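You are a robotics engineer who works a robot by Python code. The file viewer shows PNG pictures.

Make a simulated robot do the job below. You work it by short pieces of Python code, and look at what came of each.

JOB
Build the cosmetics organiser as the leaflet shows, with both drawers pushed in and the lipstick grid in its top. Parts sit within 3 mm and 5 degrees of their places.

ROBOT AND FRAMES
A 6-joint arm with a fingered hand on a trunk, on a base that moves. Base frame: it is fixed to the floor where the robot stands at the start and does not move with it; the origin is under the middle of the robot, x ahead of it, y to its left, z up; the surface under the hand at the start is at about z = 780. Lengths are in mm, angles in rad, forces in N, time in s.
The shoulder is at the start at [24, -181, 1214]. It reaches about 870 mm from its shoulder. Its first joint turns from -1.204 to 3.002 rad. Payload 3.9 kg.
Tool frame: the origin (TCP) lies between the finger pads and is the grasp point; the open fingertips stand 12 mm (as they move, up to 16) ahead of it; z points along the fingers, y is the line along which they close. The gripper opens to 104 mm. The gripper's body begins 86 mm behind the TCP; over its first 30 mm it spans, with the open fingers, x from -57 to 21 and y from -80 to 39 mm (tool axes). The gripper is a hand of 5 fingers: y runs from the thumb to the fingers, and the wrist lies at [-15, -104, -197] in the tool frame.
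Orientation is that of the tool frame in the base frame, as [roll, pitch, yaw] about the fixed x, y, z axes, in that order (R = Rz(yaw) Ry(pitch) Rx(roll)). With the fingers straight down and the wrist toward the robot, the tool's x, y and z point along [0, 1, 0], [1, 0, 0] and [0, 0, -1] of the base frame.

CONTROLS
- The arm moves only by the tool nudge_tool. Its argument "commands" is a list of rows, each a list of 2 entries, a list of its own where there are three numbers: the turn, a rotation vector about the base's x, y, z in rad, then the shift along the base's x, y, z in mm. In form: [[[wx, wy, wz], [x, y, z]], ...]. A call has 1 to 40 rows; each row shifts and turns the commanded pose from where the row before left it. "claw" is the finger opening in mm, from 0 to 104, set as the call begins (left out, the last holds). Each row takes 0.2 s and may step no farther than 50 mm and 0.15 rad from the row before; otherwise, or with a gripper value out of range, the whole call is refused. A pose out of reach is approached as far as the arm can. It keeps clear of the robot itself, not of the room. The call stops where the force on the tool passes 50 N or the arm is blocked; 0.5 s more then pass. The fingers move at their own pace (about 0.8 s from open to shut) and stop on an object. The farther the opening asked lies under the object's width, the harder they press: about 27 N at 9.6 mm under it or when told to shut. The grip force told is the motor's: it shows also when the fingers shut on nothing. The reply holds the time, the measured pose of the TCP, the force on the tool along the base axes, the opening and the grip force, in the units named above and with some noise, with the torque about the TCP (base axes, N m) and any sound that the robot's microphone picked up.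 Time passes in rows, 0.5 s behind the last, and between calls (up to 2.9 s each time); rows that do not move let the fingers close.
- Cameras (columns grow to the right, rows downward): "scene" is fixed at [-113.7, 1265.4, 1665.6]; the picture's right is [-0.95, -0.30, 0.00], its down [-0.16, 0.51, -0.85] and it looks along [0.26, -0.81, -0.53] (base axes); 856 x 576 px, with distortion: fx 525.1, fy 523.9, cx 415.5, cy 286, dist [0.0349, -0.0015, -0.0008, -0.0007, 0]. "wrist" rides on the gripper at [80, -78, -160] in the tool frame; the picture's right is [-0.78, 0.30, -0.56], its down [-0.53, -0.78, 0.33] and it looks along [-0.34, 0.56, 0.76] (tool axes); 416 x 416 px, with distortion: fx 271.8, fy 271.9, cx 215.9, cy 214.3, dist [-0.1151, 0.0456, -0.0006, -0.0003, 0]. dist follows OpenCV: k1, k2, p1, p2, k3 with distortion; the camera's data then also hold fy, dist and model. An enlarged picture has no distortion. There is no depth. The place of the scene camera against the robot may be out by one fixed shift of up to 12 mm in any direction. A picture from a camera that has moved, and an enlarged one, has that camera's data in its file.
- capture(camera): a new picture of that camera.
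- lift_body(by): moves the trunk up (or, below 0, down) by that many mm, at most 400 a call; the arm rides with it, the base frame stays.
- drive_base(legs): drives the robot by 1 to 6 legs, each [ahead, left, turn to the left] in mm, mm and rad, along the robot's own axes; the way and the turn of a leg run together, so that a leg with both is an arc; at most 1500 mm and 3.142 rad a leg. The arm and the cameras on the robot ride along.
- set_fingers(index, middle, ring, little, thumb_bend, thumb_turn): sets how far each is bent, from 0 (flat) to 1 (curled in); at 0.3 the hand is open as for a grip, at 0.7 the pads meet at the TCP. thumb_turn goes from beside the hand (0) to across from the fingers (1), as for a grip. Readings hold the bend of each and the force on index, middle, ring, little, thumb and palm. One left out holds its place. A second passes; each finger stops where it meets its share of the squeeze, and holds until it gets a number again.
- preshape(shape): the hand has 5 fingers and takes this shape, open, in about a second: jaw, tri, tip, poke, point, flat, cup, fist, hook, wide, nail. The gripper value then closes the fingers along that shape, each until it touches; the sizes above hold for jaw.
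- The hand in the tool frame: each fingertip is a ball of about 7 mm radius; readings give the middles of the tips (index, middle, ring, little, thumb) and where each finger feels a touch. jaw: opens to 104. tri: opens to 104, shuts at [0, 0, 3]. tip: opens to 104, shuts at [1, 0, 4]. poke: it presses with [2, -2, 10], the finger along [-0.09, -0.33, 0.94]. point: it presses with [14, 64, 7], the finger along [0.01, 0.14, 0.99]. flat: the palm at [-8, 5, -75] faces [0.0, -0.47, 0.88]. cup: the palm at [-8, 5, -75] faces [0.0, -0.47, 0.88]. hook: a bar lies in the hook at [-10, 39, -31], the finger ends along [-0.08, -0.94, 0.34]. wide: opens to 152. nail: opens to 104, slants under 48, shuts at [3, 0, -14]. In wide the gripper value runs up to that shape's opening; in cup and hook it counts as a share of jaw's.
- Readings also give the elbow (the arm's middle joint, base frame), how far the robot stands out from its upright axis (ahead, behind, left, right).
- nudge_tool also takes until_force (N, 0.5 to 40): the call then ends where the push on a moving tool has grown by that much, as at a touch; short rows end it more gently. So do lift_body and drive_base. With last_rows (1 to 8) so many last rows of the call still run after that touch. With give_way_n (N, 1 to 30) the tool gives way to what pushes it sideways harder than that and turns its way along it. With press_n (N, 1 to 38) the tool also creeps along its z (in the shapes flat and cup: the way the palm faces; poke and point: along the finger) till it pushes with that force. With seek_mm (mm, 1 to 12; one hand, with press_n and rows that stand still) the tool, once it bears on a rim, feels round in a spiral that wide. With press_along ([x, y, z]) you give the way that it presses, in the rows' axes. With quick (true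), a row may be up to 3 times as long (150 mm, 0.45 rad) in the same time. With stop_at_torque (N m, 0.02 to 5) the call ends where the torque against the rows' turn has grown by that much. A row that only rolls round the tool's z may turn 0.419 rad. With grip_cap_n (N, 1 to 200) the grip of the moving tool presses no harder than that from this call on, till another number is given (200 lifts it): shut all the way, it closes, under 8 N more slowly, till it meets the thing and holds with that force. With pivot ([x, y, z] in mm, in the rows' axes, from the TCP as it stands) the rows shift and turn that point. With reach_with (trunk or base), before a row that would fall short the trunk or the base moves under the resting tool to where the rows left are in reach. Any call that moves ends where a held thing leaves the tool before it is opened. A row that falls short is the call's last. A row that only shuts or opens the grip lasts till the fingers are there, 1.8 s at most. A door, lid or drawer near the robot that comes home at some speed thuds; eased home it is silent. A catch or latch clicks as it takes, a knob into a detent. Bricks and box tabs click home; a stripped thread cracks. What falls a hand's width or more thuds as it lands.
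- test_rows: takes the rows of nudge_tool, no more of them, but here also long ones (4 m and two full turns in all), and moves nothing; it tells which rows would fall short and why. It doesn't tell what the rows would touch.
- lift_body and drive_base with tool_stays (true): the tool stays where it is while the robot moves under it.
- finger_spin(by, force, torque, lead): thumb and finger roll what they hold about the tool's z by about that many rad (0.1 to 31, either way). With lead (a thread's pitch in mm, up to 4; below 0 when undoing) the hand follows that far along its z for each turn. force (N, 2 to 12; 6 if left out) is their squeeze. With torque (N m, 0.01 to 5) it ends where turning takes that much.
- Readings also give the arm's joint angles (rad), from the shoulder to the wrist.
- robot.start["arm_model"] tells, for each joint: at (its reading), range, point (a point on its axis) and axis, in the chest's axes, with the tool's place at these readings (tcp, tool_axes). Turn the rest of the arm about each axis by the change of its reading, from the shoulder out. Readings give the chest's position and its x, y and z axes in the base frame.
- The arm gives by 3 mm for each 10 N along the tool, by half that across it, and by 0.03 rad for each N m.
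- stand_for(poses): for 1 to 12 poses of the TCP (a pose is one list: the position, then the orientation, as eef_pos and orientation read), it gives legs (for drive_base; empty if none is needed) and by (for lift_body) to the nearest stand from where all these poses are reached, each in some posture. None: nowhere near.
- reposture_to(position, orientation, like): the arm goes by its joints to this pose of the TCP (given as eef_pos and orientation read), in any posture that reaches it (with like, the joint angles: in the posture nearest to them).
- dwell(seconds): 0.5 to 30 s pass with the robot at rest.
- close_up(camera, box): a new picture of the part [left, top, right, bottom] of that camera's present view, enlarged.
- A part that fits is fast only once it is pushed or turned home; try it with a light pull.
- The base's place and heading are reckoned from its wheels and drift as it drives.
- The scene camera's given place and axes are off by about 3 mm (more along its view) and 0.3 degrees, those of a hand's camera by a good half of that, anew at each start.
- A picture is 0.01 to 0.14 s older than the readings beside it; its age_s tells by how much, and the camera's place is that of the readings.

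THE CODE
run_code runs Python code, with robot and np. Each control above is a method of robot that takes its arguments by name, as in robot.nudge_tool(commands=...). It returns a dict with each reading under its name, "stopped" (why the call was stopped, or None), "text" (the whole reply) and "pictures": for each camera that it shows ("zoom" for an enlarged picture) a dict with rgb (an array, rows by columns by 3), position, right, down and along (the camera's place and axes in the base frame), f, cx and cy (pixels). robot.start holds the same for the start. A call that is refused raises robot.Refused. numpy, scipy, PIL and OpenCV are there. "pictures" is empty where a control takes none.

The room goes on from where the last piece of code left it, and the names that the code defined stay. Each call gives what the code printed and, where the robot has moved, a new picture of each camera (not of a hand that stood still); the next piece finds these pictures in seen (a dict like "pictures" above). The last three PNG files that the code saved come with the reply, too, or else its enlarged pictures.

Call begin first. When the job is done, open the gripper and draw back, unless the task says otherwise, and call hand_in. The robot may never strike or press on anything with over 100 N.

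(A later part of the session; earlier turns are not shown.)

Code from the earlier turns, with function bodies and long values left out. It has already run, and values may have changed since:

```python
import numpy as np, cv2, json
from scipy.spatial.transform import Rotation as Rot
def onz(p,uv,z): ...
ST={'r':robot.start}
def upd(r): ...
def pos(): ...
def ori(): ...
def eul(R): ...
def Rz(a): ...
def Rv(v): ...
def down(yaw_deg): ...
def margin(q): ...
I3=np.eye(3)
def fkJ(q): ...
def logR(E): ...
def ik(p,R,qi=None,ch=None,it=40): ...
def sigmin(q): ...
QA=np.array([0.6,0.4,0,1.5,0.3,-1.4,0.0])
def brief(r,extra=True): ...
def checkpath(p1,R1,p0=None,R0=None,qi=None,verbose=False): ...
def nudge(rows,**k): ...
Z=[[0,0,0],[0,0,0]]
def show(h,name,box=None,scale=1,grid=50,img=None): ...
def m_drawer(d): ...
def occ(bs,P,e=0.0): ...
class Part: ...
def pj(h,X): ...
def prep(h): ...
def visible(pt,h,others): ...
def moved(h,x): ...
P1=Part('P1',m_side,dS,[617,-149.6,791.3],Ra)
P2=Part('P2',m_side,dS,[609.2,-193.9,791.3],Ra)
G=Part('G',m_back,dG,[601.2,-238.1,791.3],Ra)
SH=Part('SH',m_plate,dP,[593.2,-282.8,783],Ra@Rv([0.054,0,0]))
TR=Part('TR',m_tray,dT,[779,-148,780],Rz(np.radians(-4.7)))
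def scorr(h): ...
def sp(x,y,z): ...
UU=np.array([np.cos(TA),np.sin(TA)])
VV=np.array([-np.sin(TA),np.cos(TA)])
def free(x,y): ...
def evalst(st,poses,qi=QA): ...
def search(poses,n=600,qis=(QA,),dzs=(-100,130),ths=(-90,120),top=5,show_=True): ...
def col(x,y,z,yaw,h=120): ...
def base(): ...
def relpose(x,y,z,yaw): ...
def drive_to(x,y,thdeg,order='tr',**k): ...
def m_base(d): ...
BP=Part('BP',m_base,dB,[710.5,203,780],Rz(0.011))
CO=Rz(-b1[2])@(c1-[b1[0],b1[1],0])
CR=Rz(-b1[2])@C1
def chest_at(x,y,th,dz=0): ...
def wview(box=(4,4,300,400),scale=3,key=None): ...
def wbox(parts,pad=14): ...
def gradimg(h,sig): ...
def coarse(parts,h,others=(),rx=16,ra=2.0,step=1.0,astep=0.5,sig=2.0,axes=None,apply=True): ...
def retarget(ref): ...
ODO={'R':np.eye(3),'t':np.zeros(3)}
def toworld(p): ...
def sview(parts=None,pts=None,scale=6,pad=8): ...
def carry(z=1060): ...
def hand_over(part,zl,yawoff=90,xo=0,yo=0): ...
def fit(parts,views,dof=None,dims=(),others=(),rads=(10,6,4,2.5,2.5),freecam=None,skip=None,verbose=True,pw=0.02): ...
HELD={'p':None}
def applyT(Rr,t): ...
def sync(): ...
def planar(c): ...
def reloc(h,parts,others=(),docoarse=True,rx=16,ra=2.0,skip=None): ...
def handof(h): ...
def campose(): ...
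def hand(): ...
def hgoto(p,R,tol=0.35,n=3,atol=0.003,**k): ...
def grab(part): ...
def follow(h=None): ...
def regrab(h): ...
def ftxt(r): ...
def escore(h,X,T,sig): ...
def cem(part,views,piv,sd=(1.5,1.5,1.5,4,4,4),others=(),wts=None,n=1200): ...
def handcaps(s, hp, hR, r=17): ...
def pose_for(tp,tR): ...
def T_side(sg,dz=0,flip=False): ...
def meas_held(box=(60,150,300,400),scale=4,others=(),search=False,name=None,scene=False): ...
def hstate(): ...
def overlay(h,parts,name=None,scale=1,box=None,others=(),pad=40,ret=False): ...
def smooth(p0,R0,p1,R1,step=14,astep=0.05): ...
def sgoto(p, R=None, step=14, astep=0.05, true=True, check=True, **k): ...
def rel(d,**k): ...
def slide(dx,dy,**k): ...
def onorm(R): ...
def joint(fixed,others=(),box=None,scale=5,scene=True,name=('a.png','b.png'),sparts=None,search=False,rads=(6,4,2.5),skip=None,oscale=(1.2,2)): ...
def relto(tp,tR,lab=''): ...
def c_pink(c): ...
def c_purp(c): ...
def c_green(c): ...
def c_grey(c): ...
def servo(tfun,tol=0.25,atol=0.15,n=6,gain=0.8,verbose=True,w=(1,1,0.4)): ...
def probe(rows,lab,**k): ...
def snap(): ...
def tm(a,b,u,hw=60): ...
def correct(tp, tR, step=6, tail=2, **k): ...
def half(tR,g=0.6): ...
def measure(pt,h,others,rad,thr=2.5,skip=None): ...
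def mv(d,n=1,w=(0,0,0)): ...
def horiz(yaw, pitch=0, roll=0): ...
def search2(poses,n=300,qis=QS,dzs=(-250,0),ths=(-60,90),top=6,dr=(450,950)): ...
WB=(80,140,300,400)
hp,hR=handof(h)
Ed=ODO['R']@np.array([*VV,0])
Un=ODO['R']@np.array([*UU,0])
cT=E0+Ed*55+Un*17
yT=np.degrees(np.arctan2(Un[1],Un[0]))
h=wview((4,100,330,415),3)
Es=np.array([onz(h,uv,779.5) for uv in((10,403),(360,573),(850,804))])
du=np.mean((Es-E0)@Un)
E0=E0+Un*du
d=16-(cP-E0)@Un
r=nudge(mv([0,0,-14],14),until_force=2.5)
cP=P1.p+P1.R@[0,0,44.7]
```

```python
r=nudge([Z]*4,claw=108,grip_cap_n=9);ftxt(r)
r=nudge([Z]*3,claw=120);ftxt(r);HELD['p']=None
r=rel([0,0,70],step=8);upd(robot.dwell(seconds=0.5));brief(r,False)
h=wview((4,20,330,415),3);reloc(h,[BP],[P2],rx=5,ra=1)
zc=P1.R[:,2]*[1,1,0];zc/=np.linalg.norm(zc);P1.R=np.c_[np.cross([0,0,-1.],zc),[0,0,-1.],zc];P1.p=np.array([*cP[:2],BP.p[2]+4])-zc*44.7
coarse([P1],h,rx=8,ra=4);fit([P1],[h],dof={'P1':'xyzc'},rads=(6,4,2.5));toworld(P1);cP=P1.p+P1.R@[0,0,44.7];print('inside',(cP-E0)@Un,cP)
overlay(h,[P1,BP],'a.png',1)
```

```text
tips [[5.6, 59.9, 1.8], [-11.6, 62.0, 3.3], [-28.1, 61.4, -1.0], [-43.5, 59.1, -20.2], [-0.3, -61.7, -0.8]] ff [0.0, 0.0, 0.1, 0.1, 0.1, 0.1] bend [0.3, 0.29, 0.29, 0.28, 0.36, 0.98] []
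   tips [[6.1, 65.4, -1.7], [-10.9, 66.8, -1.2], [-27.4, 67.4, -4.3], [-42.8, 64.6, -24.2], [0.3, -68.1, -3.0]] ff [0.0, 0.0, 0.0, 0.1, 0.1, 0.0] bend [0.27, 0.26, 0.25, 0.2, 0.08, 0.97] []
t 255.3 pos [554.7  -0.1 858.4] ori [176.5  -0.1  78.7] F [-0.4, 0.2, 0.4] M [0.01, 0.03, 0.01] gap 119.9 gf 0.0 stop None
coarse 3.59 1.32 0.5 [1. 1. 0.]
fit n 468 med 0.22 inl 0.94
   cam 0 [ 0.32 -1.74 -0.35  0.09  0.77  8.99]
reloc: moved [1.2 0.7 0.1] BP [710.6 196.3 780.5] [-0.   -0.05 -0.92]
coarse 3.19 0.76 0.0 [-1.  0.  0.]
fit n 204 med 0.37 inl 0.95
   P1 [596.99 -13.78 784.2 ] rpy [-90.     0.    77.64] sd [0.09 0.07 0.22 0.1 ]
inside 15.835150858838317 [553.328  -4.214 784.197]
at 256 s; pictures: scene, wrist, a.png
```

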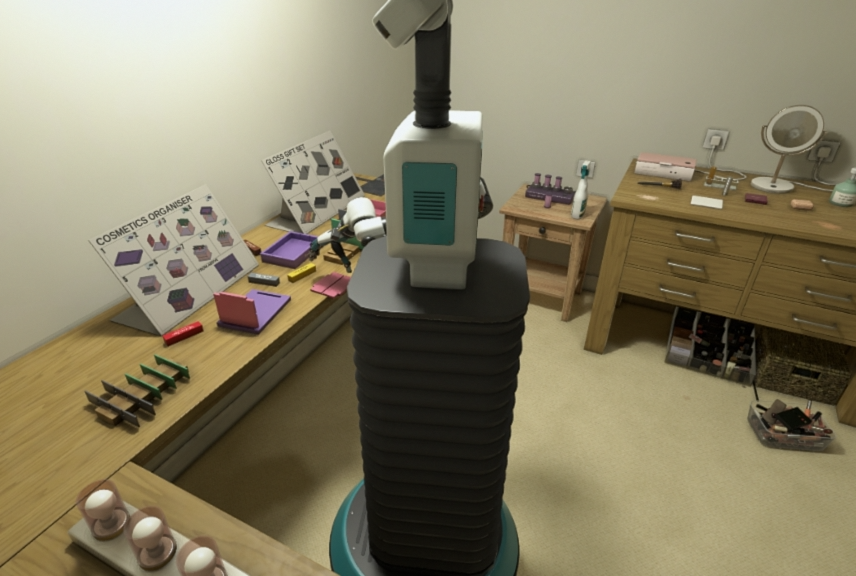

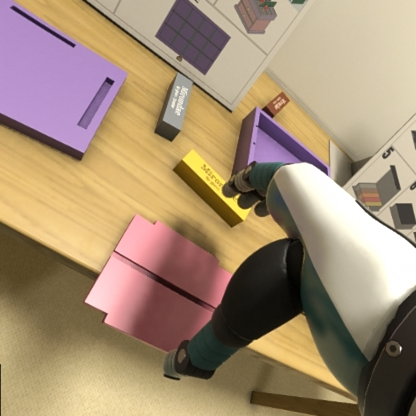

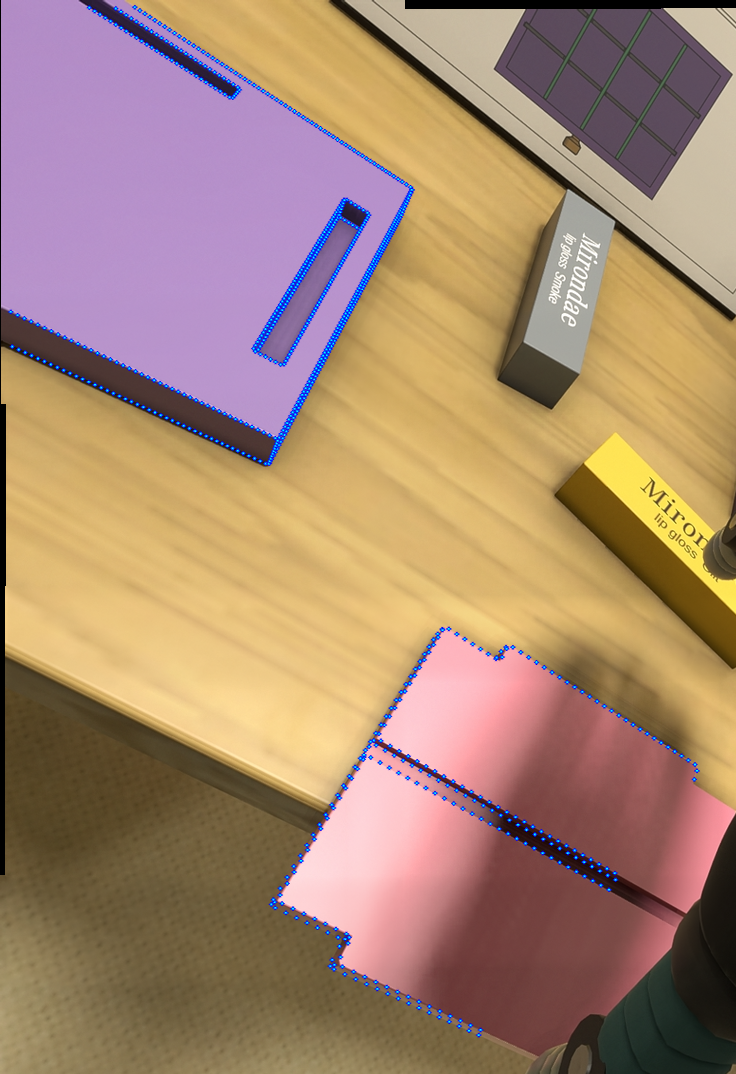

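```python
def interp(poses,n=4):
    out=[poses[0]]
    for (a,A),(b,Bm) in zip(poses[:-1],poses[1:]):
        w=logR(Bm@A.T);k=max(1,int(np.ceil(max(np.linalg.norm(w)/0.35,np.linalg.norm(b-a)/120))))
        out+=[(a+(b-a)*i/k,Rv(w*i/k)@A) for i in range(1,k+1)]
    return out
yP=np.degrees(np.arctan2(-P1.R[1,2],-P1.R[0,2]));BETA=15
Rp=horiz(yP-BETA);pp=cP-Un*33.5;print(yP,pp)
Rup=Rv([0,0,np.radians(yP+90)])@Rv([0,0,0])@(down(0)@Rv([0,np.radians(BETA),0]));print(Rup@[-np.sin(np.radians(BETA)),0,np.cos(np.radians(BETA))])
PS=interp([(pp-Un*70+[0,0,0],Rp),(pp,Rp),(pp+Un*50+[0,0,50],Rp),(pp+Un*70+[0,0,130],Rup)])
o=search2(PS,300,qis=[np.array([-0.1,0.4,0,1.4,-0.5,-1.2,-1.5])],dzs=(0,0),ths=(20,100),dr=(450,800))
```

```text
-12.363179251537092 [520.452   2.221 784.233]
[-0.  0. -1.]
  m 0.37 s 43 st -48 39 50deg dz 0 [-0.16 -0.03  0.    1.3  -1.06 -1.16 -1.33] [-0.03  1.15  0.    1.33  1.81 -1.13 -0.81] elbow [ 79. -81. 995.]
  m 0.38 s 42 st -105 -108 58deg dz 0 [ 0.25 -0.02  0.    0.83 -1.04 -1.23 -1.2 ] [ 0.45  0.87  0.    0.99  1.39 -1.32 -0.76] elbow [ 111. -100. 1012.]
  m 0.41 s 41 st -71 1 55deg dz 0 [-0.08  0.01  0.    1.23 -1.   -1.22 -1.3 ] [-0.03  1.17  0.    1.25  1.84 -1.11 -0.81] elbow [ 92. -94. 994.]
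  m 0.45 s 39 st -84 42 53deg dz 0 [-0.13  0.06  0.    1.27 -0.96 -1.17 -1.32] [ 0.12  1.11  0.    1.11  1.77 -1.25 -0.91] elbow [ 79. -82. 994.]
  m 0.46 s 39 st -103 -150 69deg dz 0 [ 0.22  0.07  0.    0.87 -0.89 -1.33 -1.15] [ 0.05  1.14  0.    1.12  1.77 -1.05 -0.69] elbow [ 134. -118. 1010.]
  m 0.42 s 38 st -63 32 54deg dz 0 [-0.15  0.02  0.    1.3  -0.99 -1.19 -1.31] [-0.09  1.21  0.    1.26  1.93 -1.09 -0.86] elbow [ 86. -88. 994.]
at 256 s; pictures: none, as the robot has not moved
```

```python
rel([0,0,120],step=25);upd(robot.preshape(shape='tri'));nudge([Z]*2,claw=30,grip_cap_n=10);HANDPOLY=np.array([(194,226),(222,184),(268,155),(315,155),(420,245),(420,420),(330,420),(298,320),(235,342),(178,314),(178,276)],float);HP_SHUT=HANDPOLY.copy()
carry();drive_to(-70,10,54,'tr')
p1=pp-Un*75+[0,0,110];print(checkpath(p1,Rp,verbose=True)[0])
sgoto(p1,Rp,step=25,astep=0.1);r=sgoto(pp-Un*70,Rp,step=18);upd(robot.dwell(seconds=0.6));brief(r)
h=wview((4,20,330,415),3);overlay(h,[P1,BP,P2],'a.png',1)
```

```text
path margin 0.06 err 210.2 dq 0.29 sig 2 [-0.874  1.634  0.     2.452  0.457 -0.647  1.396]
Traceback (most recent call last):
  File "code69", line 2, in <module>
    rel([0,0,120],step=25);upd(robot.preshape(shape='tri'));nudge([Z]*2,claw=30,grip_cap_n=10);HANDPOLY=np.array([(194,226),(222,184),(268,155),(315,155),(420,245),(420,420),(330,420),(298,320),(235,342),(178,314),(178,276)],float);HP_SHUT=HANDPOLY.copy()
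    ~~~^^^^^^^^^^^^^^^^^^^
  File "code41", line 29, in rel
    def rel(d,**k): return sgoto(pos()+d,true=False,**k)
                           ~~~~~^^^^^^^^^^^^^^^^^^^^^^^^
  File "code41", line 25, in sgoto
    if not ok: checkpath(p1,R1,verbose=True);raise RuntimeError('path not feasible')
                                             ^^^^^^^^^^^^^^^^^^^^^^^^^^^^^^^^^^^^^^^
RuntimeError: path not feasible
at 256 s; pictures: none, as the robot has not moved
```

```python
p,R=relpose(490,-420,1060,20);pm=np.array([680,20,930]);print(checkpath(pm,down(10),verbose=True)[0])
sgoto(pm,down(10),step=20);carry()
upd(robot.preshape(shape='tri'));nudge([Z]*2,claw=30,grip_cap_n=10);HANDPOLY=np.array([(194,226),(222,184),(268,155),(315,155),(420,245),(420,420),(330,420),(298,320),(235,342),(178,314),(178,276)],float);HP_SHUT=HANDPOLY.copy()
drive_to(-70,10,54,'tr')
p1=pp-Un*75+[0,0,110];print(checkpath(p1,Rp,verbose=True)[0])
sgoto(p1,Rp,step=25,astep=0.1);r=sgoto(pp-Un*70,Rp,step=18);upd(robot.dwell(seconds=0.6));brief(r)
h=wview((4,20,330,415),3);overlay(h,[P1,BP,P2],'a.png',1)
```

```text
path margin 0.53 err 0.0 dq 0.10 sig 64 [ 0.036  0.713  0.     1.808  0.628 -1.147  0.169]
True
t 268.7 pos [ 560.8  148.1 1060.6] ori [179.9  -0.1 163. ] F [-0.2, 0.0, -0.4] M [0.0, 0.01, 0.02] gap 31.5 gf 0.1 stop None
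   q [0.321, 0.909, 0.0, 1.824, 1.073, -1.396, -0.12] base [-70.3, 16.1, 0.922] ff [0.1, 0.0, 0.0, 0.1, 0.0, 0.0] chest [-83.9, -11.6, 1327.1]
path margin 0.06 err 0.0 dq 0.10 sig 57 [-0.14  -0.02   0.     1.658 -0.945 -1.398 -1.633]
True
t 273.8 pos [458.2  29.3 895. ] ori [ -98.3    6.1 -124.4] F [0.4, 0.7, -0.8] M [0.01, 0.01, 0.0] gap 31.5 gf 0.1 stop None
   q [-0.051, 0.009, 0.0, 1.691, -0.77, -1.506, -1.576] base [-70.3, 16.1, 0.922] ff [0.0, 0.0, 0.0, 0.1, 0.0, 0.1] chest [-85.1, -11.9, 1325.2]
at 274 s; pictures: scene, wrist, a.png
```

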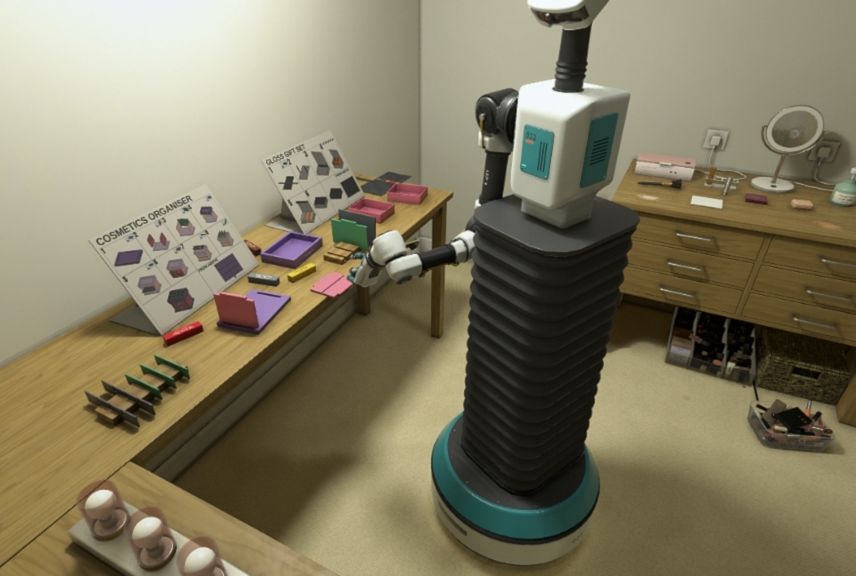

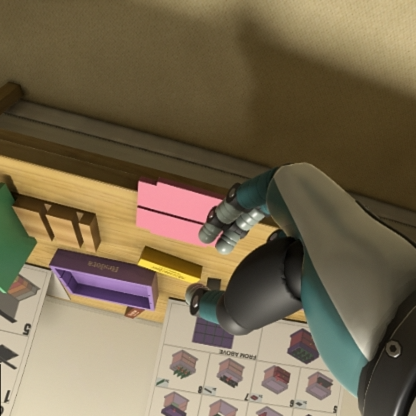

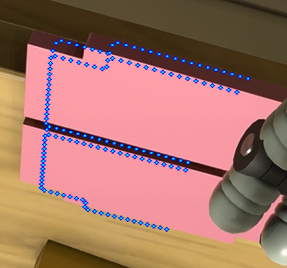

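```python
print(r['text'])
print(pp,Un,pos(),ST['r']['elbow'])
def trow(p,R): return robot.test_rows(commands=[[list(map(float,Rot.from_matrix(R@ori().T).as_rotvec())),list(map(float,np.array(p)-pos()))]])['text'].split('\n')[0]
print(trow(pp-Un*70,Rp));print(trow(pp,Rp))
```

```text
clock: 273.8
eef_pos: [458.2, 29.3, 895.0]
orientation: [-1.716, 0.107, -2.172]
force: [0.4, 0.7, -0.8]
moment: [0.01, 0.01, 0.0]
finger_gap: 31.5
grasp_force: 0.1
shape: tri
bend: [0.59, 0.59, 0.95, 0.96, 0.57, 1.0]
finger forces: [0.0, 0.0, 0.0, 0.1, 0.0, 0.1]
fingertips: [[7.7, 21.2, 3.9], [-8.9, 22.4, 4.4], [-25.8, -7.3, -55.4], [-36.3, -8.2, -61.2], [0.2, -22.9, 2.7]]
joint angles: [-0.051, 0.009, 0.0, 1.691, -0.77, -1.506, -1.576]
elbow: [91.0, -80.4, 994.5]
out of reach, approached as far as the arm can: row 3 (row 3: the arm would meet the robot's body; short by 12.0 mm and 0.017 rad)
joints allow a turn about the tool's z of: [3.491, -1.571]
trunk travel left (down, up): [-429.0, 28.0]
robot x, y, heading: [-70.3, 16.1, 0.922]
stands out: [391.0, 288.0, 288.0, 428.0]
chest position: [-85.1, -11.9, 1325.2]
chest axes: [[0.6067, 0.795, -0.0028], [-0.795, 0.6067, 0.0022], [0.0034, 0.0009, 1.0]]
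[520.452   2.221 784.233] [ 0.981 -0.192 -0.001] [458.   29.3 895. ] [91.0, -80.4, 994.5]
would fall short: row 1 (row 1: the arm would meet the robot's body; short by 103.0 mm and 0.192 rad; another posture of the arm reaches the last pose; with reach_with the robot looks for a place from which the rows are in reach)
every row is in reach
at 274 s; pictures: scene, wrist
```

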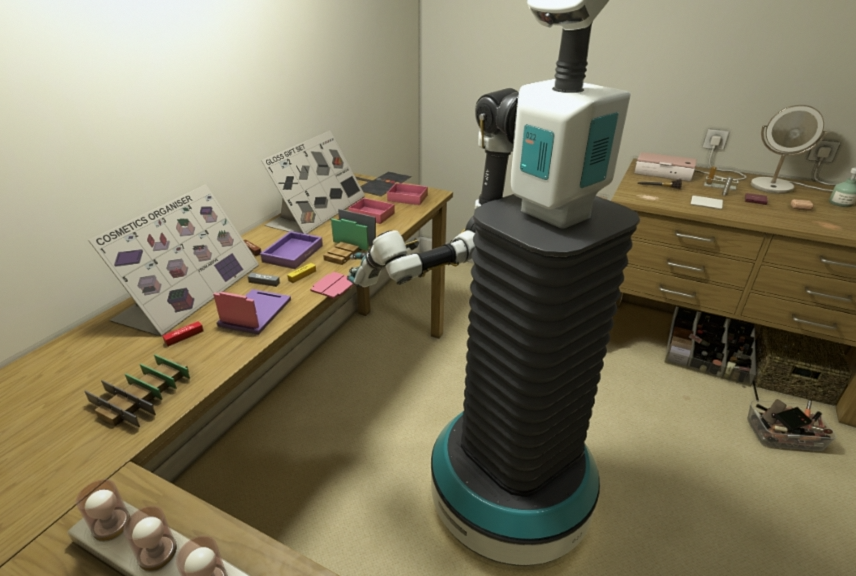

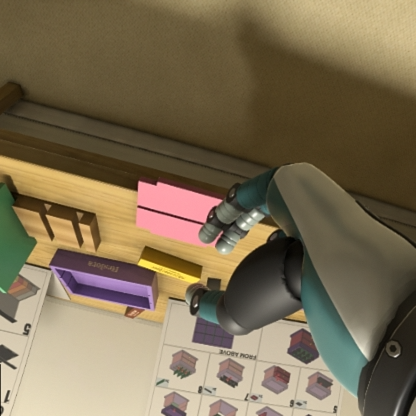

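```python
def nudge(rows,**k):
    r=None
    for i in range(0,len(rows),40):
        r=upd(robot.nudge_tool(commands=rows[i:i+40],**k))
        for l in r['text'].split('\n'):
            if l.startswith('heard'): print('   >>',l)
            if l.startswith('out of reach'): print('   >>',l);raise RuntimeError('fell short')
        if r['stopped']: break
    return r
def elbow_clear(q):
    e=CO+CR@fkJ(q)[3][2];dx=max(abs(e[0])-110,0);dy=max(abs(e[1])-40,0);return np.hypot(dx,dy)-150
def evalst(st,poses,qi=QA):
    ch=chest_at(*st);q=qi;mm=9;Q=[];sm=1e9
    for k,(p,R) in enumerate(poses):
        qn,e=ik(p,R,q,ch,it=25)
        if e>1: return -1,None,0
        q=qn;Q.append(q);mm=min(mm,margin(q),elbow_clear(q)/100);sm=min(sm,sigmin(q))
    return mm,Q,sm
print(elbow_clear(np.array(ST['r']['joint angles'])))
PS=interp([(pp-Un*55+[0,0,0],Rp),(pp,Rp),(pp+Un*30+[0,0,50],Rp),(pp+Un*50+[0,0,130],Rup)])
o=search2(PS,400,qis=[np.array([-0.1,0.4,0,1.4,-0.5,-1.2,-1.5])],dzs=(0,0),ths=(20,100),dr=(500,800))
o=search2(PS[:3],300,qis=[np.array([-0.1,0.4,0,1.4,-0.5,-1.2,-1.5])],dzs=(0,0),ths=(20,100),dr=(500,800))
```

```text
-1.1546411537073027
  m 0.36 s 36 st -125 22 53deg dz 0 [ 0.03  0.12  0.    1.1  -0.9  -1.13 -1.33] [ 0.35  0.99  0.    0.95  1.57 -1.37 -0.94] elbow [ 85. -74. 998.]
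  m 0.46 s 35 st -113 -184 74deg dz 0 [ 0.3   0.15  0.    0.74 -0.81 -1.31 -1.11] [-0.13  1.25  0.    1.18  1.93 -0.89 -0.65] elbow [ 152. -117. 1022.]
  m 0.47 s 34 st -119 -173 74deg dz 0 [ 0.27  0.17  0.    0.77 -0.79 -1.31 -1.12] [-0.14  1.26  0.    1.15  1.97 -0.91 -0.69] elbow [ 148. -117. 1019.]
  m 0.47 s 34 st -132 -4 57deg dz 0 [ 0.04  0.15  0.    1.07 -0.85 -1.17 -1.29] [ 0.26  1.06  0.    0.95  1.68 -1.3  -0.92] elbow [  96.  -85. 1000.]
  m 0.28 s 35 st -106 -182 69deg dz 0 [ 0.37  0.07  0.    0.65 -0.91 -1.27 -1.1 ] [ 0.12  1.06  0.    1.2   1.61 -1.06 -0.56] elbow [ 149. -110. 1029.]
  m 0.49 s 30 st -127 -28 65deg dz 0 [-0.02  0.21  0.    1.13 -0.76 -1.26 -1.23] [-0.17  1.29  0.    1.06  2.12 -1.04 -0.95] elbow [ 118. -104. 1001.]
  m 0.64 s 74 st -168 150 68deg dz 0 [-0.49  0.54  0.    1.32 -0.45 -1.12 -1.  ] [-0.51  0.77  0.    1.3  -0.21 -1.07 -1.04] elbow [ 127.  -72. 1062.]
  m 0.76 s 70 st -165 3 70deg dz 0 [-0.12  0.36  0.    1.15 -0.59 -1.24 -1.18] [-0.08  0.55  0.    1.15 -0.39 -1.22 -1.28] elbow [ 120.  -99. 1015.]
  m 0.87 s 68 st -188 103 66deg dz 0 [-0.28  0.48  0.    1.21 -0.5  -1.12 -1.14] [-0.24  0.68  0.    1.16 -0.29 -1.08 -1.23] elbow [ 105.  -73. 1036.]
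  m 0.86 s 67 st -194 100 68deg dz 0 [-0.3   0.5   0.    1.2  -0.47 -1.12 -1.12] [-0.26  0.7   0.    1.15 -0.26 -1.07 -1.21] elbow [ 108.  -73. 1040.]
  m 0.67 s 67 st -174 -70 84deg dz 0 [-0.19  0.48  0.    1.14 -0.39 -1.34 -1.03] [-0.23  0.69  0.    1.14 -0.17 -1.29 -1.09] elbow [ 160. -120. 1031.]
  m 0.66 s 65 st -175 -81 86deg dz 0 [-0.18  0.48  0.    1.12 -0.37 -1.34 -1.02] [-0.22  0.69  0.    1.13 -0.16 -1.3  -1.08] elbow [ 163. -120. 1032.]
at 274 s; pictures: none, as the robot has not moved
```

```python
slide(-58,0)
r=sgoto(pp-Un*60+[0,0,70],Rp,step=18);upd(robot.dwell(seconds=0.6));brief(r)
h=wview((4,60,330,415),3);reloc(h,[P1,TR],[G,SH,BP],rx=16);overlay(h,[P1,TR],'a.png',1,others=[G,SH,BP])
cP=P1.p+P1.R@[0,0,44.7];print(cP)
```

```text
t 276.0 pos [400.   30.2 894.4] ori [ -98.4    6.2 -124.3] F [0.5, 0.7, -0.2] M [-0.02, -0.03, -0.01] gap 31.5 gf 0.0 stop None
   q [-0.051, 0.009, 0.0, 1.691, -0.768, -1.506, -1.578] base [-127.3, 11.0, 0.917] ff [0.0, 0.0, 0.0, 0.0, 0.1, 0.0] chest [-143.9, -12.2, 1327.4]
t 277.8 pos [463.1  12.7 855.5] ori [ -90.1   -0.1 -117.3] F [-0.4, -0.9, 0.1] M [0.01, -0.05, -0.02] gap 31.5 gf 0.1 stop None
   q [-0.007, 0.127, 0.0, 1.391, -0.819, -1.302, -1.538] base [-127.1, 11.0, 0.917] ff [0.1, 0.0, 0.1, 0.0, 0.1, 0.0] chest [-141.8, -13.1, 1326.5]
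coarse 3.02 1.68 -0.5 [ -8. -11.  -0.]
fit n 666 med 0.30 inl 0.97
   cam 0 [-4.6   0.43  1.36 -2.34 -0.34  4.44]
reloc: moved [ -2.5 -11.2  -2. ] P1 [594.5 -25.  782.2] [-89.91  -0.12  76.88]
[550.934 -14.86  782.263]
at 278 s; pictures: scene, wrist, a.png
```

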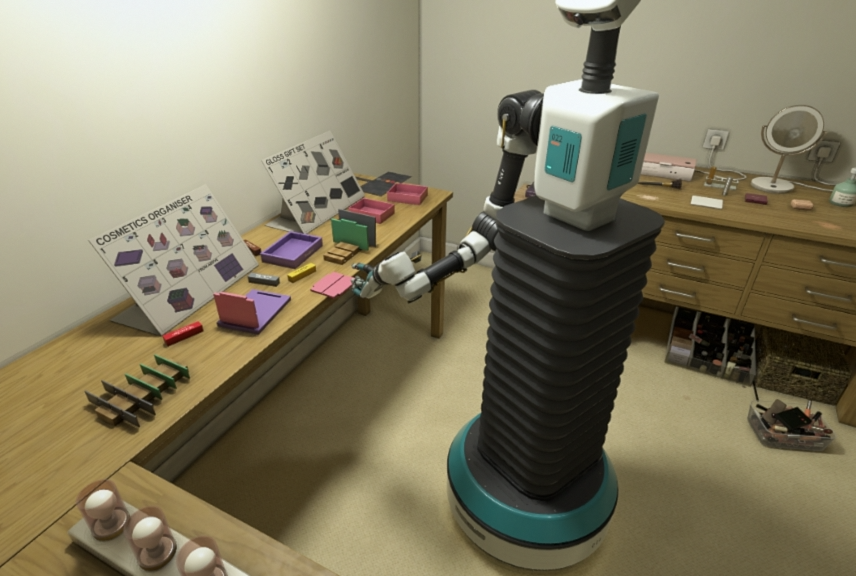

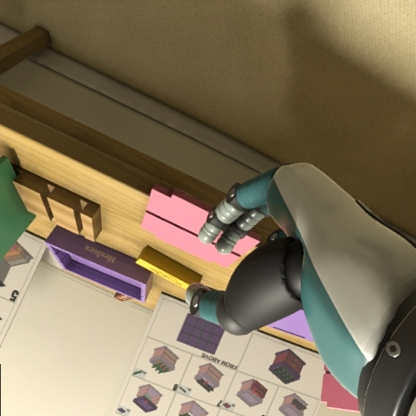

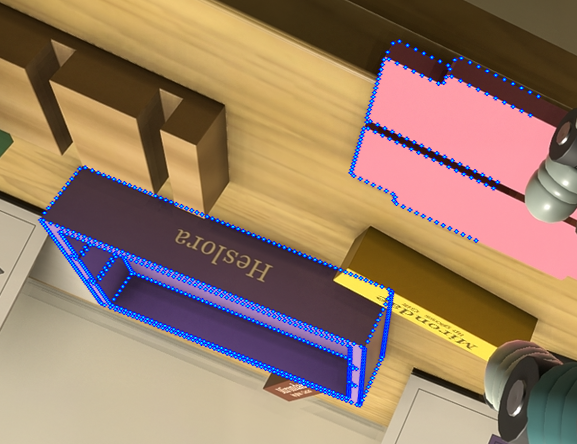

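```python
def pinch_target():
    cP=P1.p+P1.R@[0,0,44.7];un=-P1.R[:,2];yP=np.degrees(np.arctan2(un[1],un[0]));return cP-un*33.5+[0,0,0.5],horiz(yP-BETA),un
def camfix(h,parts,others=(),rads=(10,6,4,2.5),fc=(4,4,4,2,2,4)):
    g=fit(parts,[h],dof={'-':''},others=others,freecam=fc,rads=rads)[0];return g
pp,Rp,un=pinch_target();sgoto(pp-un*35,Rp,step=12);upd(robot.dwell(seconds=0.6))
h=wview((40,150,330,415),4);s=sview([P1],pad=25);coarse([P1],h,rx=5,ra=0,apply=False);g=camfix(h,[P1]);hp,hR=handof(g);print('to go',(pp-hp).round(1),np.degrees(logR(Rp@hR.T)));overlay(g,[P1],'a.png',1)
r=nudge(smooth(hp,hR,pp,Rp,5),until_force=2.5);upd(robot.dwell(seconds=0.5));brief(r,False);ftxt(r)
h=wview((40,150,330,415),4);g=camfix(h,[P1]);hp,hR=handof(g);print('to go',(pp-hp).round(1));overlay(g,[P1],'b.png',1)
show(sview([P1],pad=25),'c.png',None,1.6,0)
```

```text
coarse 3.55 1.45 0.0 [ 3. -1.  0.]
fit n 119 med 0.26 inl 0.85
   cam 0 [-1.43  0.46 -0.62  0.54  0.81 -0.01]
to go [35.3 -8.5  0.3] [0.391 0.264 0.32 ]
t 283.5 pos [518.7  -7.9 784.1] ori [ -90.     0.2 -118. ] F [0.2, -0.1, -0.5] M [0.04, -0.01, 0.0] gap 31.5 gf 0.1 stop None
   tips [[7.7, 21.2, 3.9], [-8.9, 22.4, 4.4], [-25.8, -7.3, -55.4], [-36.3, -8.2, -61.2], [0.2, -22.9, 2.7]] ff [0.1, 0.1, 0.0, 0.0, 0.0, 0.1] bend [0.59, 0.59, 0.95, 0.96, 0.57, 1.0] []
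fit n 111 med 0.18 inl 0.83
   cam 0 [ 0.03  0.2  -0.92  0.08  1.    0.28]
to go [-0.4 -0.6 -0.2]
at 284 s; pictures: scene, wrist, a.png, b.png, c.png
```

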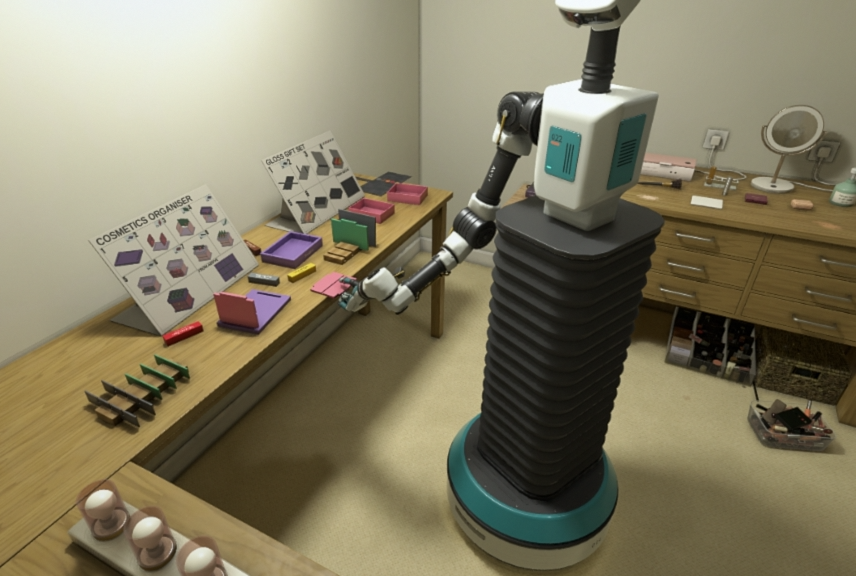

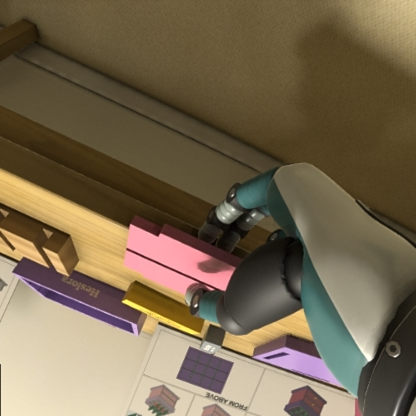

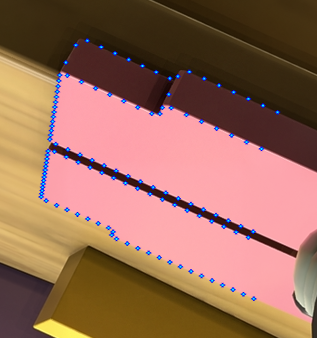

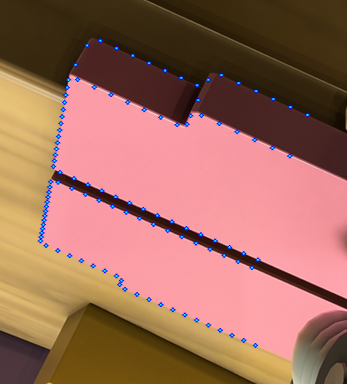

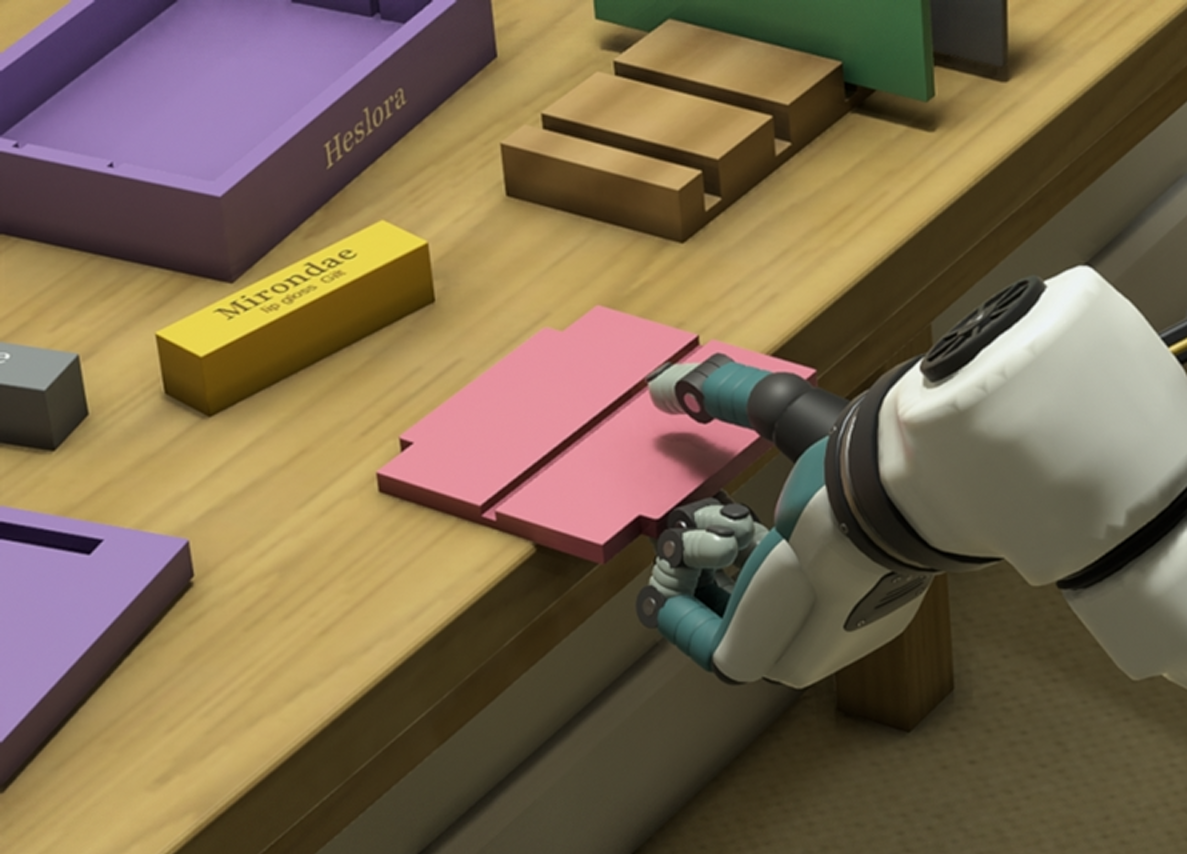

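```python
r=nudge([Z]*5,claw=0,grip_cap_n=10);brief(r,False);ftxt(r)
grab(P1);HB=(90,180,260,330)
r=nudge(mv([0,0,12],6)+[Z,Z]);brief(r,False);ftxt(r)
meas_held(HB,5,search=True,scene=True);print(HELD['t'],np.degrees(eul(P1.R)))
r=upd(robot.dwell(seconds=4));ftxt(r)
vs=meas_held(HB,5,name='a.png',scene=True);print(HELD['t'],np.degrees(eul(P1.R)),P1.p);overlay(vs[1],[P1],'b.png',2)
```

```text
t 286.8 pos [518.7  -7.8 784.1] ori [ -90.     0.2 -117.9] F [-0.2, 0.9, -1.0] M [0.01, 0.01, -0.03] gap 6.2 gf 10.0 stop None
   tips [[8.7, 6.7, 4.1], [-7.4, 7.8, 2.8], [-25.3, -6.7, -64.1], [-35.5, -5.6, -69.2], [1.1, -11.3, 1.6]] ff [5.7, 3.0, 0.1, 0.1, 7.9, 0.0] bend [0.7, 0.7, 1.0, 1.0, 0.67, 1.0] ['touch: [[9.5, 3.8, 5.2], [-8.8, 2.7, 2.1], -, -, [1.7, -4.8, 2.1]]']
t 288.5 pos [517.7  -8.2 797.4] ori [ -90.     0.2 -117.9] F [0.2, -0.1, -1.4] M [0.04, 0.01, -0.01] gap 6.2 gf 10.1 stop None
   tips [[8.7, 6.7, 4.1], [-7.4, 7.8, 2.8], [-25.0, -5.3, -65.0], [-37.2, -6.5, -69.5], [1.1, -11.3, 1.6]] ff [5.2, 4.1, 0.0, 0.0, 8.2, 0.0] bend [0.7, 0.7, 1.0, 1.0, 0.67, 1.0] ['touch: [[8.7, 2.1, 4.2], [-8.9, 3.0, 2.9], -, -, [0.9, -5.9, 1.9]]']
cem 5.48 [ 0.3 -0.4  2.5 -1.4  6.4 -0.2]
inl 0.96 in hand [-18.66   7.03  76.84] change [0.78 5.13 1.51] [-5.24  0.23 -3.22]
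[-18.655   7.025  76.838] [-83.919   1.762  76.783]
   tips [[7.9, 7.2, 4.2], [-9.2, 7.4, 2.7], [-25.7, -3.3, -66.2], [-36.9, -5.3, -70.6], [0.3, -10.7, 3.1]] ff [5.9, 3.5, 0.0, 0.0, 8.3, 0.0] bend [0.7, 0.7, 1.0, 1.0, 0.67, 1.0] ['touch: [[8.2, 1.5, 3.6], [-7.8, 2.4, 3.3], -, -, [1.0, -5.9, 2.2]]']
inl 0.96 in hand [-19.5    5.58  77.3 ] change [-0.85 -1.44  0.46] [ 1.   -0.27  0.25]
[-19.502   5.582  77.298] [-84.963   1.779  77.015] [595.407 -27.193 791.368]
at 293 s; pictures: scene, wrist, a.png, b.png
```

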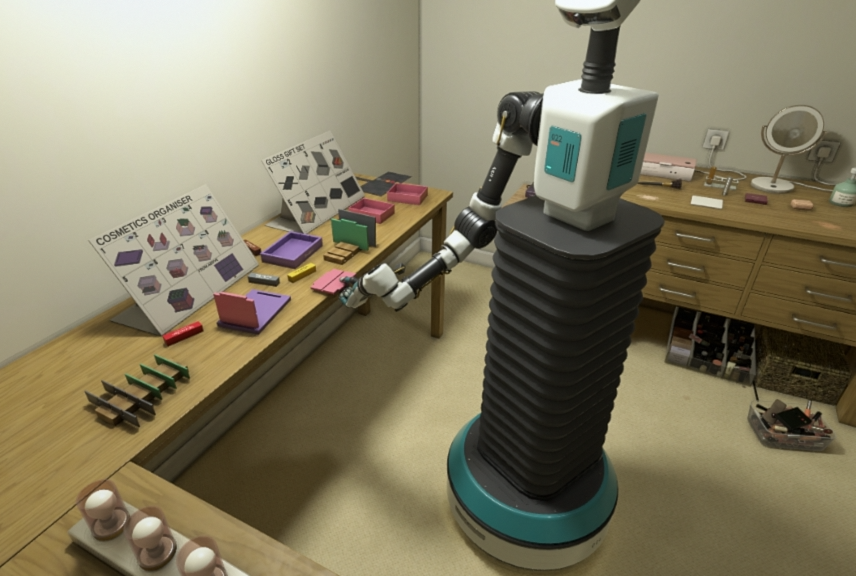

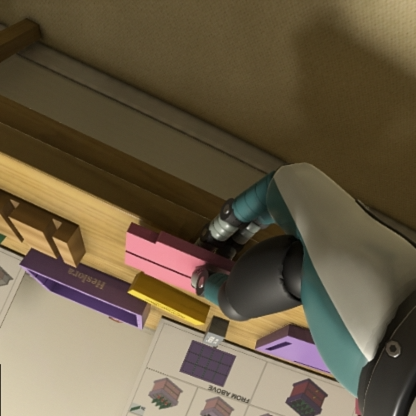

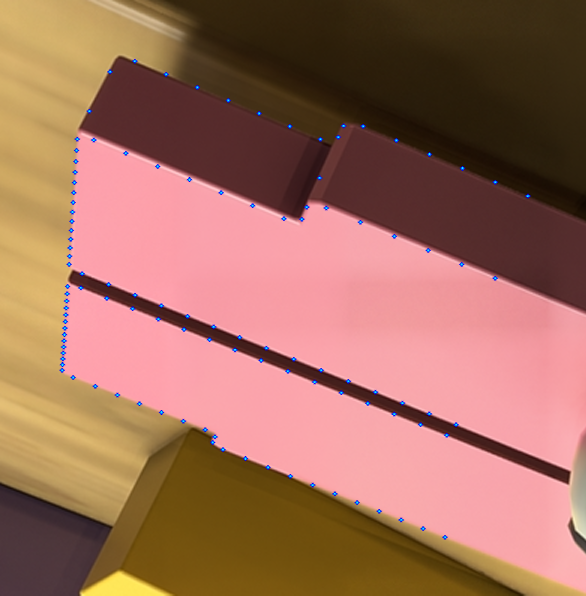

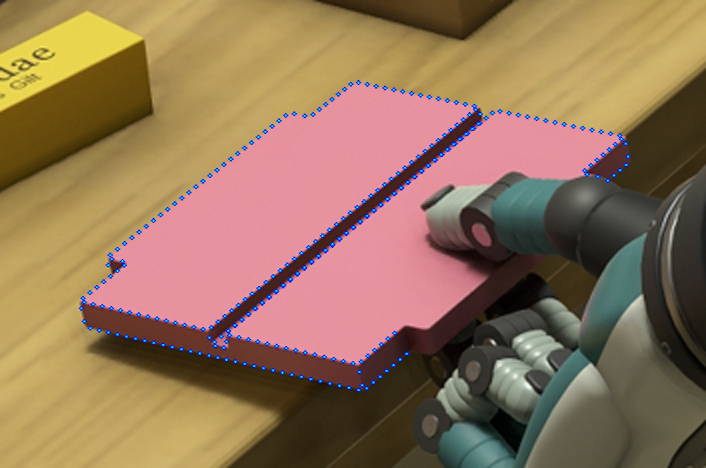

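```python
def corners(part,hp,hR):
    L=part.local();L=L[np.linspace(0,len(L)-1,120).astype(int)];return (L@HELD['R'].T+HELD['t'])@hR.T+hp
HPTS=np.array([[9,15,11],[0,-18,10],[9,42,-35],[-45,42,-35],[20,42,-85],[-58,42,-85],[20,-50,-90],[-58,-50,-90],[21,-80,-116],[-57,-80,-116],[80,-78,-160],[100,-78,-150],[-15,-104,-197],[-15,-60,-225],[-15,-145,-170],[30,-104,-197],[-60,-104,-197]],float)
def sweep(poses):
    for p,R in interp(poses):
        H=HPTS@R.T+p;s='tcp %s hand zmin %.0f'%(p.round(),H[:,2].min())
        if HELD['p'] is not None: C=corners(HELD['p'],p,R);s+=' part min %s max %s'%(C.min(0).round(),C.max(0).round())
        print(s)
hp,hR=hand();yP=np.degrees(np.arctan2(un[1],un[0]));Rup=Rz(np.radians(yP+90-15))@down(0)@Rv([0,np.radians(BETA),0])
A1=(hp+un*25+[0,0,62],hR);A2=(hp+un*65+[0,20,130],Rup)
sweep([(hp,hR),A1,A2]);ok,q,_=checkpath(*A1,verbose=True);checkpath(*A2,p0=A1[0],R0=A1[1],qi=q,verbose=True)
sgoto(*A1,step=8);r=sgoto(*A2,step=10,astep=0.06);brief(r);ftxt(r)
upd(robot.dwell(seconds=1));meas_held(HB,5,search=True,scene=True,name='a.png');print(HELD['t'],np.degrees(eul(P1.R)),P1.p)
```

```text
tcp [518.  -8. 797.] hand zmin 755 part min [493. -85. 786.] max [610.  50. 805.]
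tcp [542. -14. 859.] hand zmin 817 part min [518. -91. 848.] max [635.  45. 867.]
tcp [548. -12. 869.] hand zmin 834 part min [514. -97. 838.] max [643.  41. 884.]
tcp [553. -11. 878.] hand zmin 855 part min [510. -94. 826.] max [649.  35. 902.]
tcp [559.  -9. 888.] hand zmin 868 part min [507. -83. 817.] max [652.  26. 916.]
tcp [565.  -8. 898.] hand zmin 879 part min [507. -63. 814.] max [652.  14. 926.]
tcp [570.  -6. 907.] hand zmin 891 part min [509. -38. 817.] max [648.   2. 933.]
tcp [576.  -5. 917.] hand zmin 904 part min [515. -33. 825.] max [643.  13. 939.]
tcp [581.  -3. 927.] hand zmin 917 part min [524. -34. 840.] max [638.  32. 943.]
path margin 0.63 err 0.0 dq 0.06 sig 72 [ 0.108  0.287  0.     1.206 -0.671 -1.211 -1.526]
path margin 0.45 err 0.0 dq 0.08 sig 43 [ 0.208  1.045  0.     1.122  1.582 -1.127 -0.597]
t 304.1 pos [579.2  -0.8 928. ] ori [180.  -15.1 151.8] F [0.0, 0.1, -0.4] M [-0.01, -0.03, 0.0] gap 4.5 gf 10.0 stop None
   q [0.161, 1.075, 0.0, 1.18, 1.606, -1.096, -0.559] base [-127.1, 11.0, 0.917] ff [5.6, 3.1, 0.1, 0.0, 8.5, 0.0] chest [-140.2, -13.6, 1326.6]
   tips [[9.0, 6.8, 3.6], [-8.6, 7.6, 4.3], [-25.7, -3.3, -66.2], [-36.9, -5.3, -70.6], [0.8, -10.8, 3.1]] ff [5.6, 3.1, 0.1, 0.0, 8.5, 0.0] bend [0.69, 0.69, 1.0, 1.0, 0.67, 1.0] ['touch: [[9.0, 2.3, 4.6], [-9.1, 3.2, 4.1], -, -, [1.4, -5.5, 3.1]]']
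cem 5.4 [-0.6  1.  -1.3 -3.7  3.6  0.8]
inl 0.97 in hand [-17.43  -0.86  79.35] change [ 2.07 -6.44  2.05] [5.24 1.21 0.33]
[-17.427  -0.861  79.345] [ -0.014   1.527 -25.236] [576.653  -1.202 846.963]
at 305 s; pictures: scene, wrist, a.png
```

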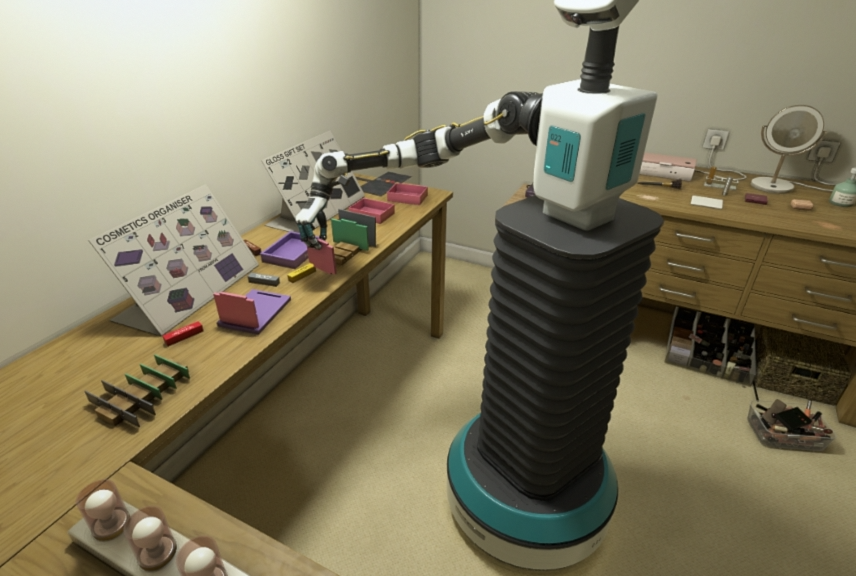

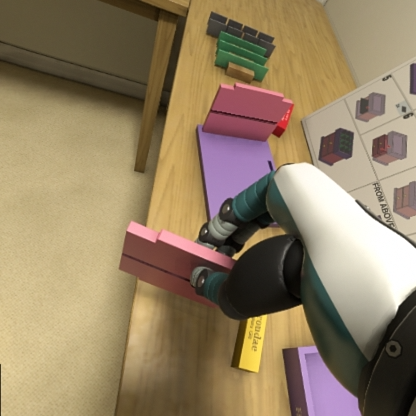

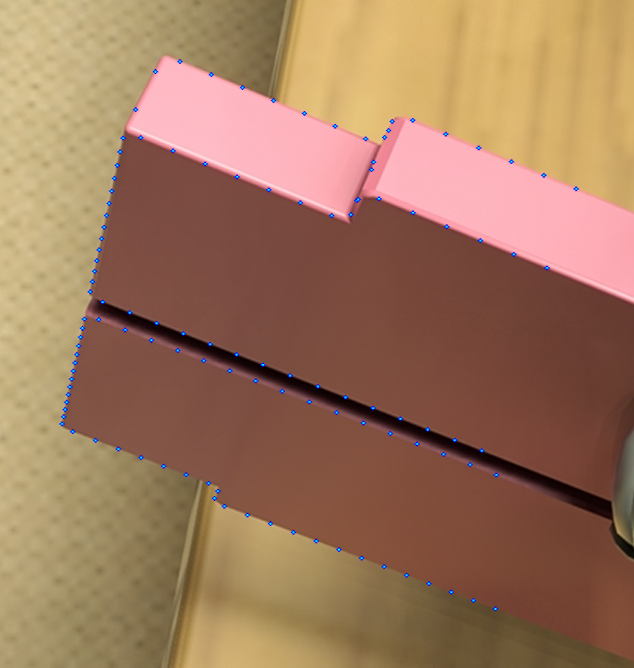

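```python
def Rb(yaw): return down(yaw)@Rv([0,np.radians(BETA),0])
pm=np.array([660,15,925.])
b=base();tgt=np.array([125,430,np.radians(10)]);q=np.array(ST['r']['joint angles'])
for f in np.linspace(0,1,7):
    st=b+(tgt-b)*f;q,e=ik(pm,Rb(0),q,chest_at(*st));print(st.round(2),round(e,1),round(margin(q),2),round(sigmin(q)),round(elbow_clear(q)))
print(evalst((*tgt,0),interp([(pm,Rb(0)),(pm+[20,30,0],Rb(-90)),(np.array([708,115,915]),Rb(-90)),(np.array([708,115,870]),Rb(-90))]),q)[::2])
checkpath(pm,Rb(0),verbose=True)
```

```text
[-127.1    11.      0.92] 0.1 1.07 69 240
[-85.08  80.83   0.79] 0.1 1.06 72 244
[-43.07 150.67   0.67] 0.0 0.96 70 251
[ -1.05 220.5    0.55] 0.0 0.88 66 259
[ 40.97 290.33   0.42] 0.0 0.85 62 267
[ 82.98 360.17   0.3 ] 0.0 0.87 60 272
[125.   430.     0.17] 0.0 0.94 60 271
(0.3995592410871649, 60.2312370387653)
path margin 0.95 err 0.0 dq 0.12 sig 44 [ 0.231  0.835  0.     1.231  0.535 -0.924  0.85 ]
at 305 s; pictures: none, as the robot has not moved
```

```python
def drive_stay(x,y,thdeg,n=3,**k):
    b=base();tgt=np.array([x,y,np.radians(thdeg)]);legs=[];cur=b.copy()
    for i in range(n):
        nx=b+(tgt-b)*(i+1)/n;d=Rz(-cur[2])@[*(nx-cur)[:2],0];legs+=[[float(d[0]),float(d[1]),0.],[0.,0.,float(nx[2]-cur[2])]];cur=nx
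    legs=[l for l in legs if np.hypot(l[0],l[1])>2 or abs(l[2])>0.005]
    r=upd(robot.drive_base(legs=legs,**k));brief(r)
    for l in r['text'].split('\n'):
        if l.startswith(('heard','out of','short')): print('  >>',l)
    return r
r=sgoto(pm,Rb(0),step=10,astep=0.06);ftxt(r)
r=drive_stay(125,430,10,3,tool_stays=True);ftxt(r)
meas_held(HB,5,name='a.png');print(HELD['t'],np.degrees(eul(P1.R)),P1.p)
```

```text
tips [[9.0, 6.8, 3.6], [-8.6, 7.6, 4.3], [-25.7, -3.3, -66.2], [-36.9, -5.3, -70.6], [0.8, -10.8, 3.1]] ff [5.8, 3.1, 0.1, 0.1, 8.9, 0.0] bend [0.69, 0.69, 1.0, 1.0, 0.67, 1.0] ['touch: [[9.8, 1.9, 3.5], [-8.8, 2.5, 2.9], -, -, [0.5, -5.0, 2.2]]']
t 312.2 pos [658.1  14.4 924.9] ori [179.8 -15.   90.3] F [0.3, 0.1, -1.6] M [-0.02, -0.02, 0.04] gap 5.1 gf 10.8 stop None
   q [-0.442, 1.26, 0.0, 1.532, 0.641, -0.595, 1.401] base [-84.8, 89.0, 0.92] ff [5.3, 3.6, 0.0, 0.1, 8.9, 0.1] chest [-95.5, 59.9, 1326.6]
   tips [[9.0, 6.8, 3.6], [-9.1, 8.2, 3.8], [-25.7, -3.3, -66.2], [-36.9, -5.3, -70.6], [-0.1, -11.3, 2.0]] ff [5.3, 3.6, 0.0, 0.1, 8.9, 0.1] bend [0.7, 0.69, 1.0, 1.0, 0.67, 1.0] ['touch: [[8.2, 1.7, 3.7], [-9.9, 2.7, 2.3], -, -, [0.6, -5.7, 1.4]]']
inl 0.82 in hand [-16.71   1.35  80.55] change [0.72 2.21 1.2 ] [-0.37  1.05 -1.67]
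[-16.707   1.351  80.548] [  0.983   2.494 -85.343] [660.904  18.59  841.594]
at 312 s; pictures: scene, wrist, a.png
```

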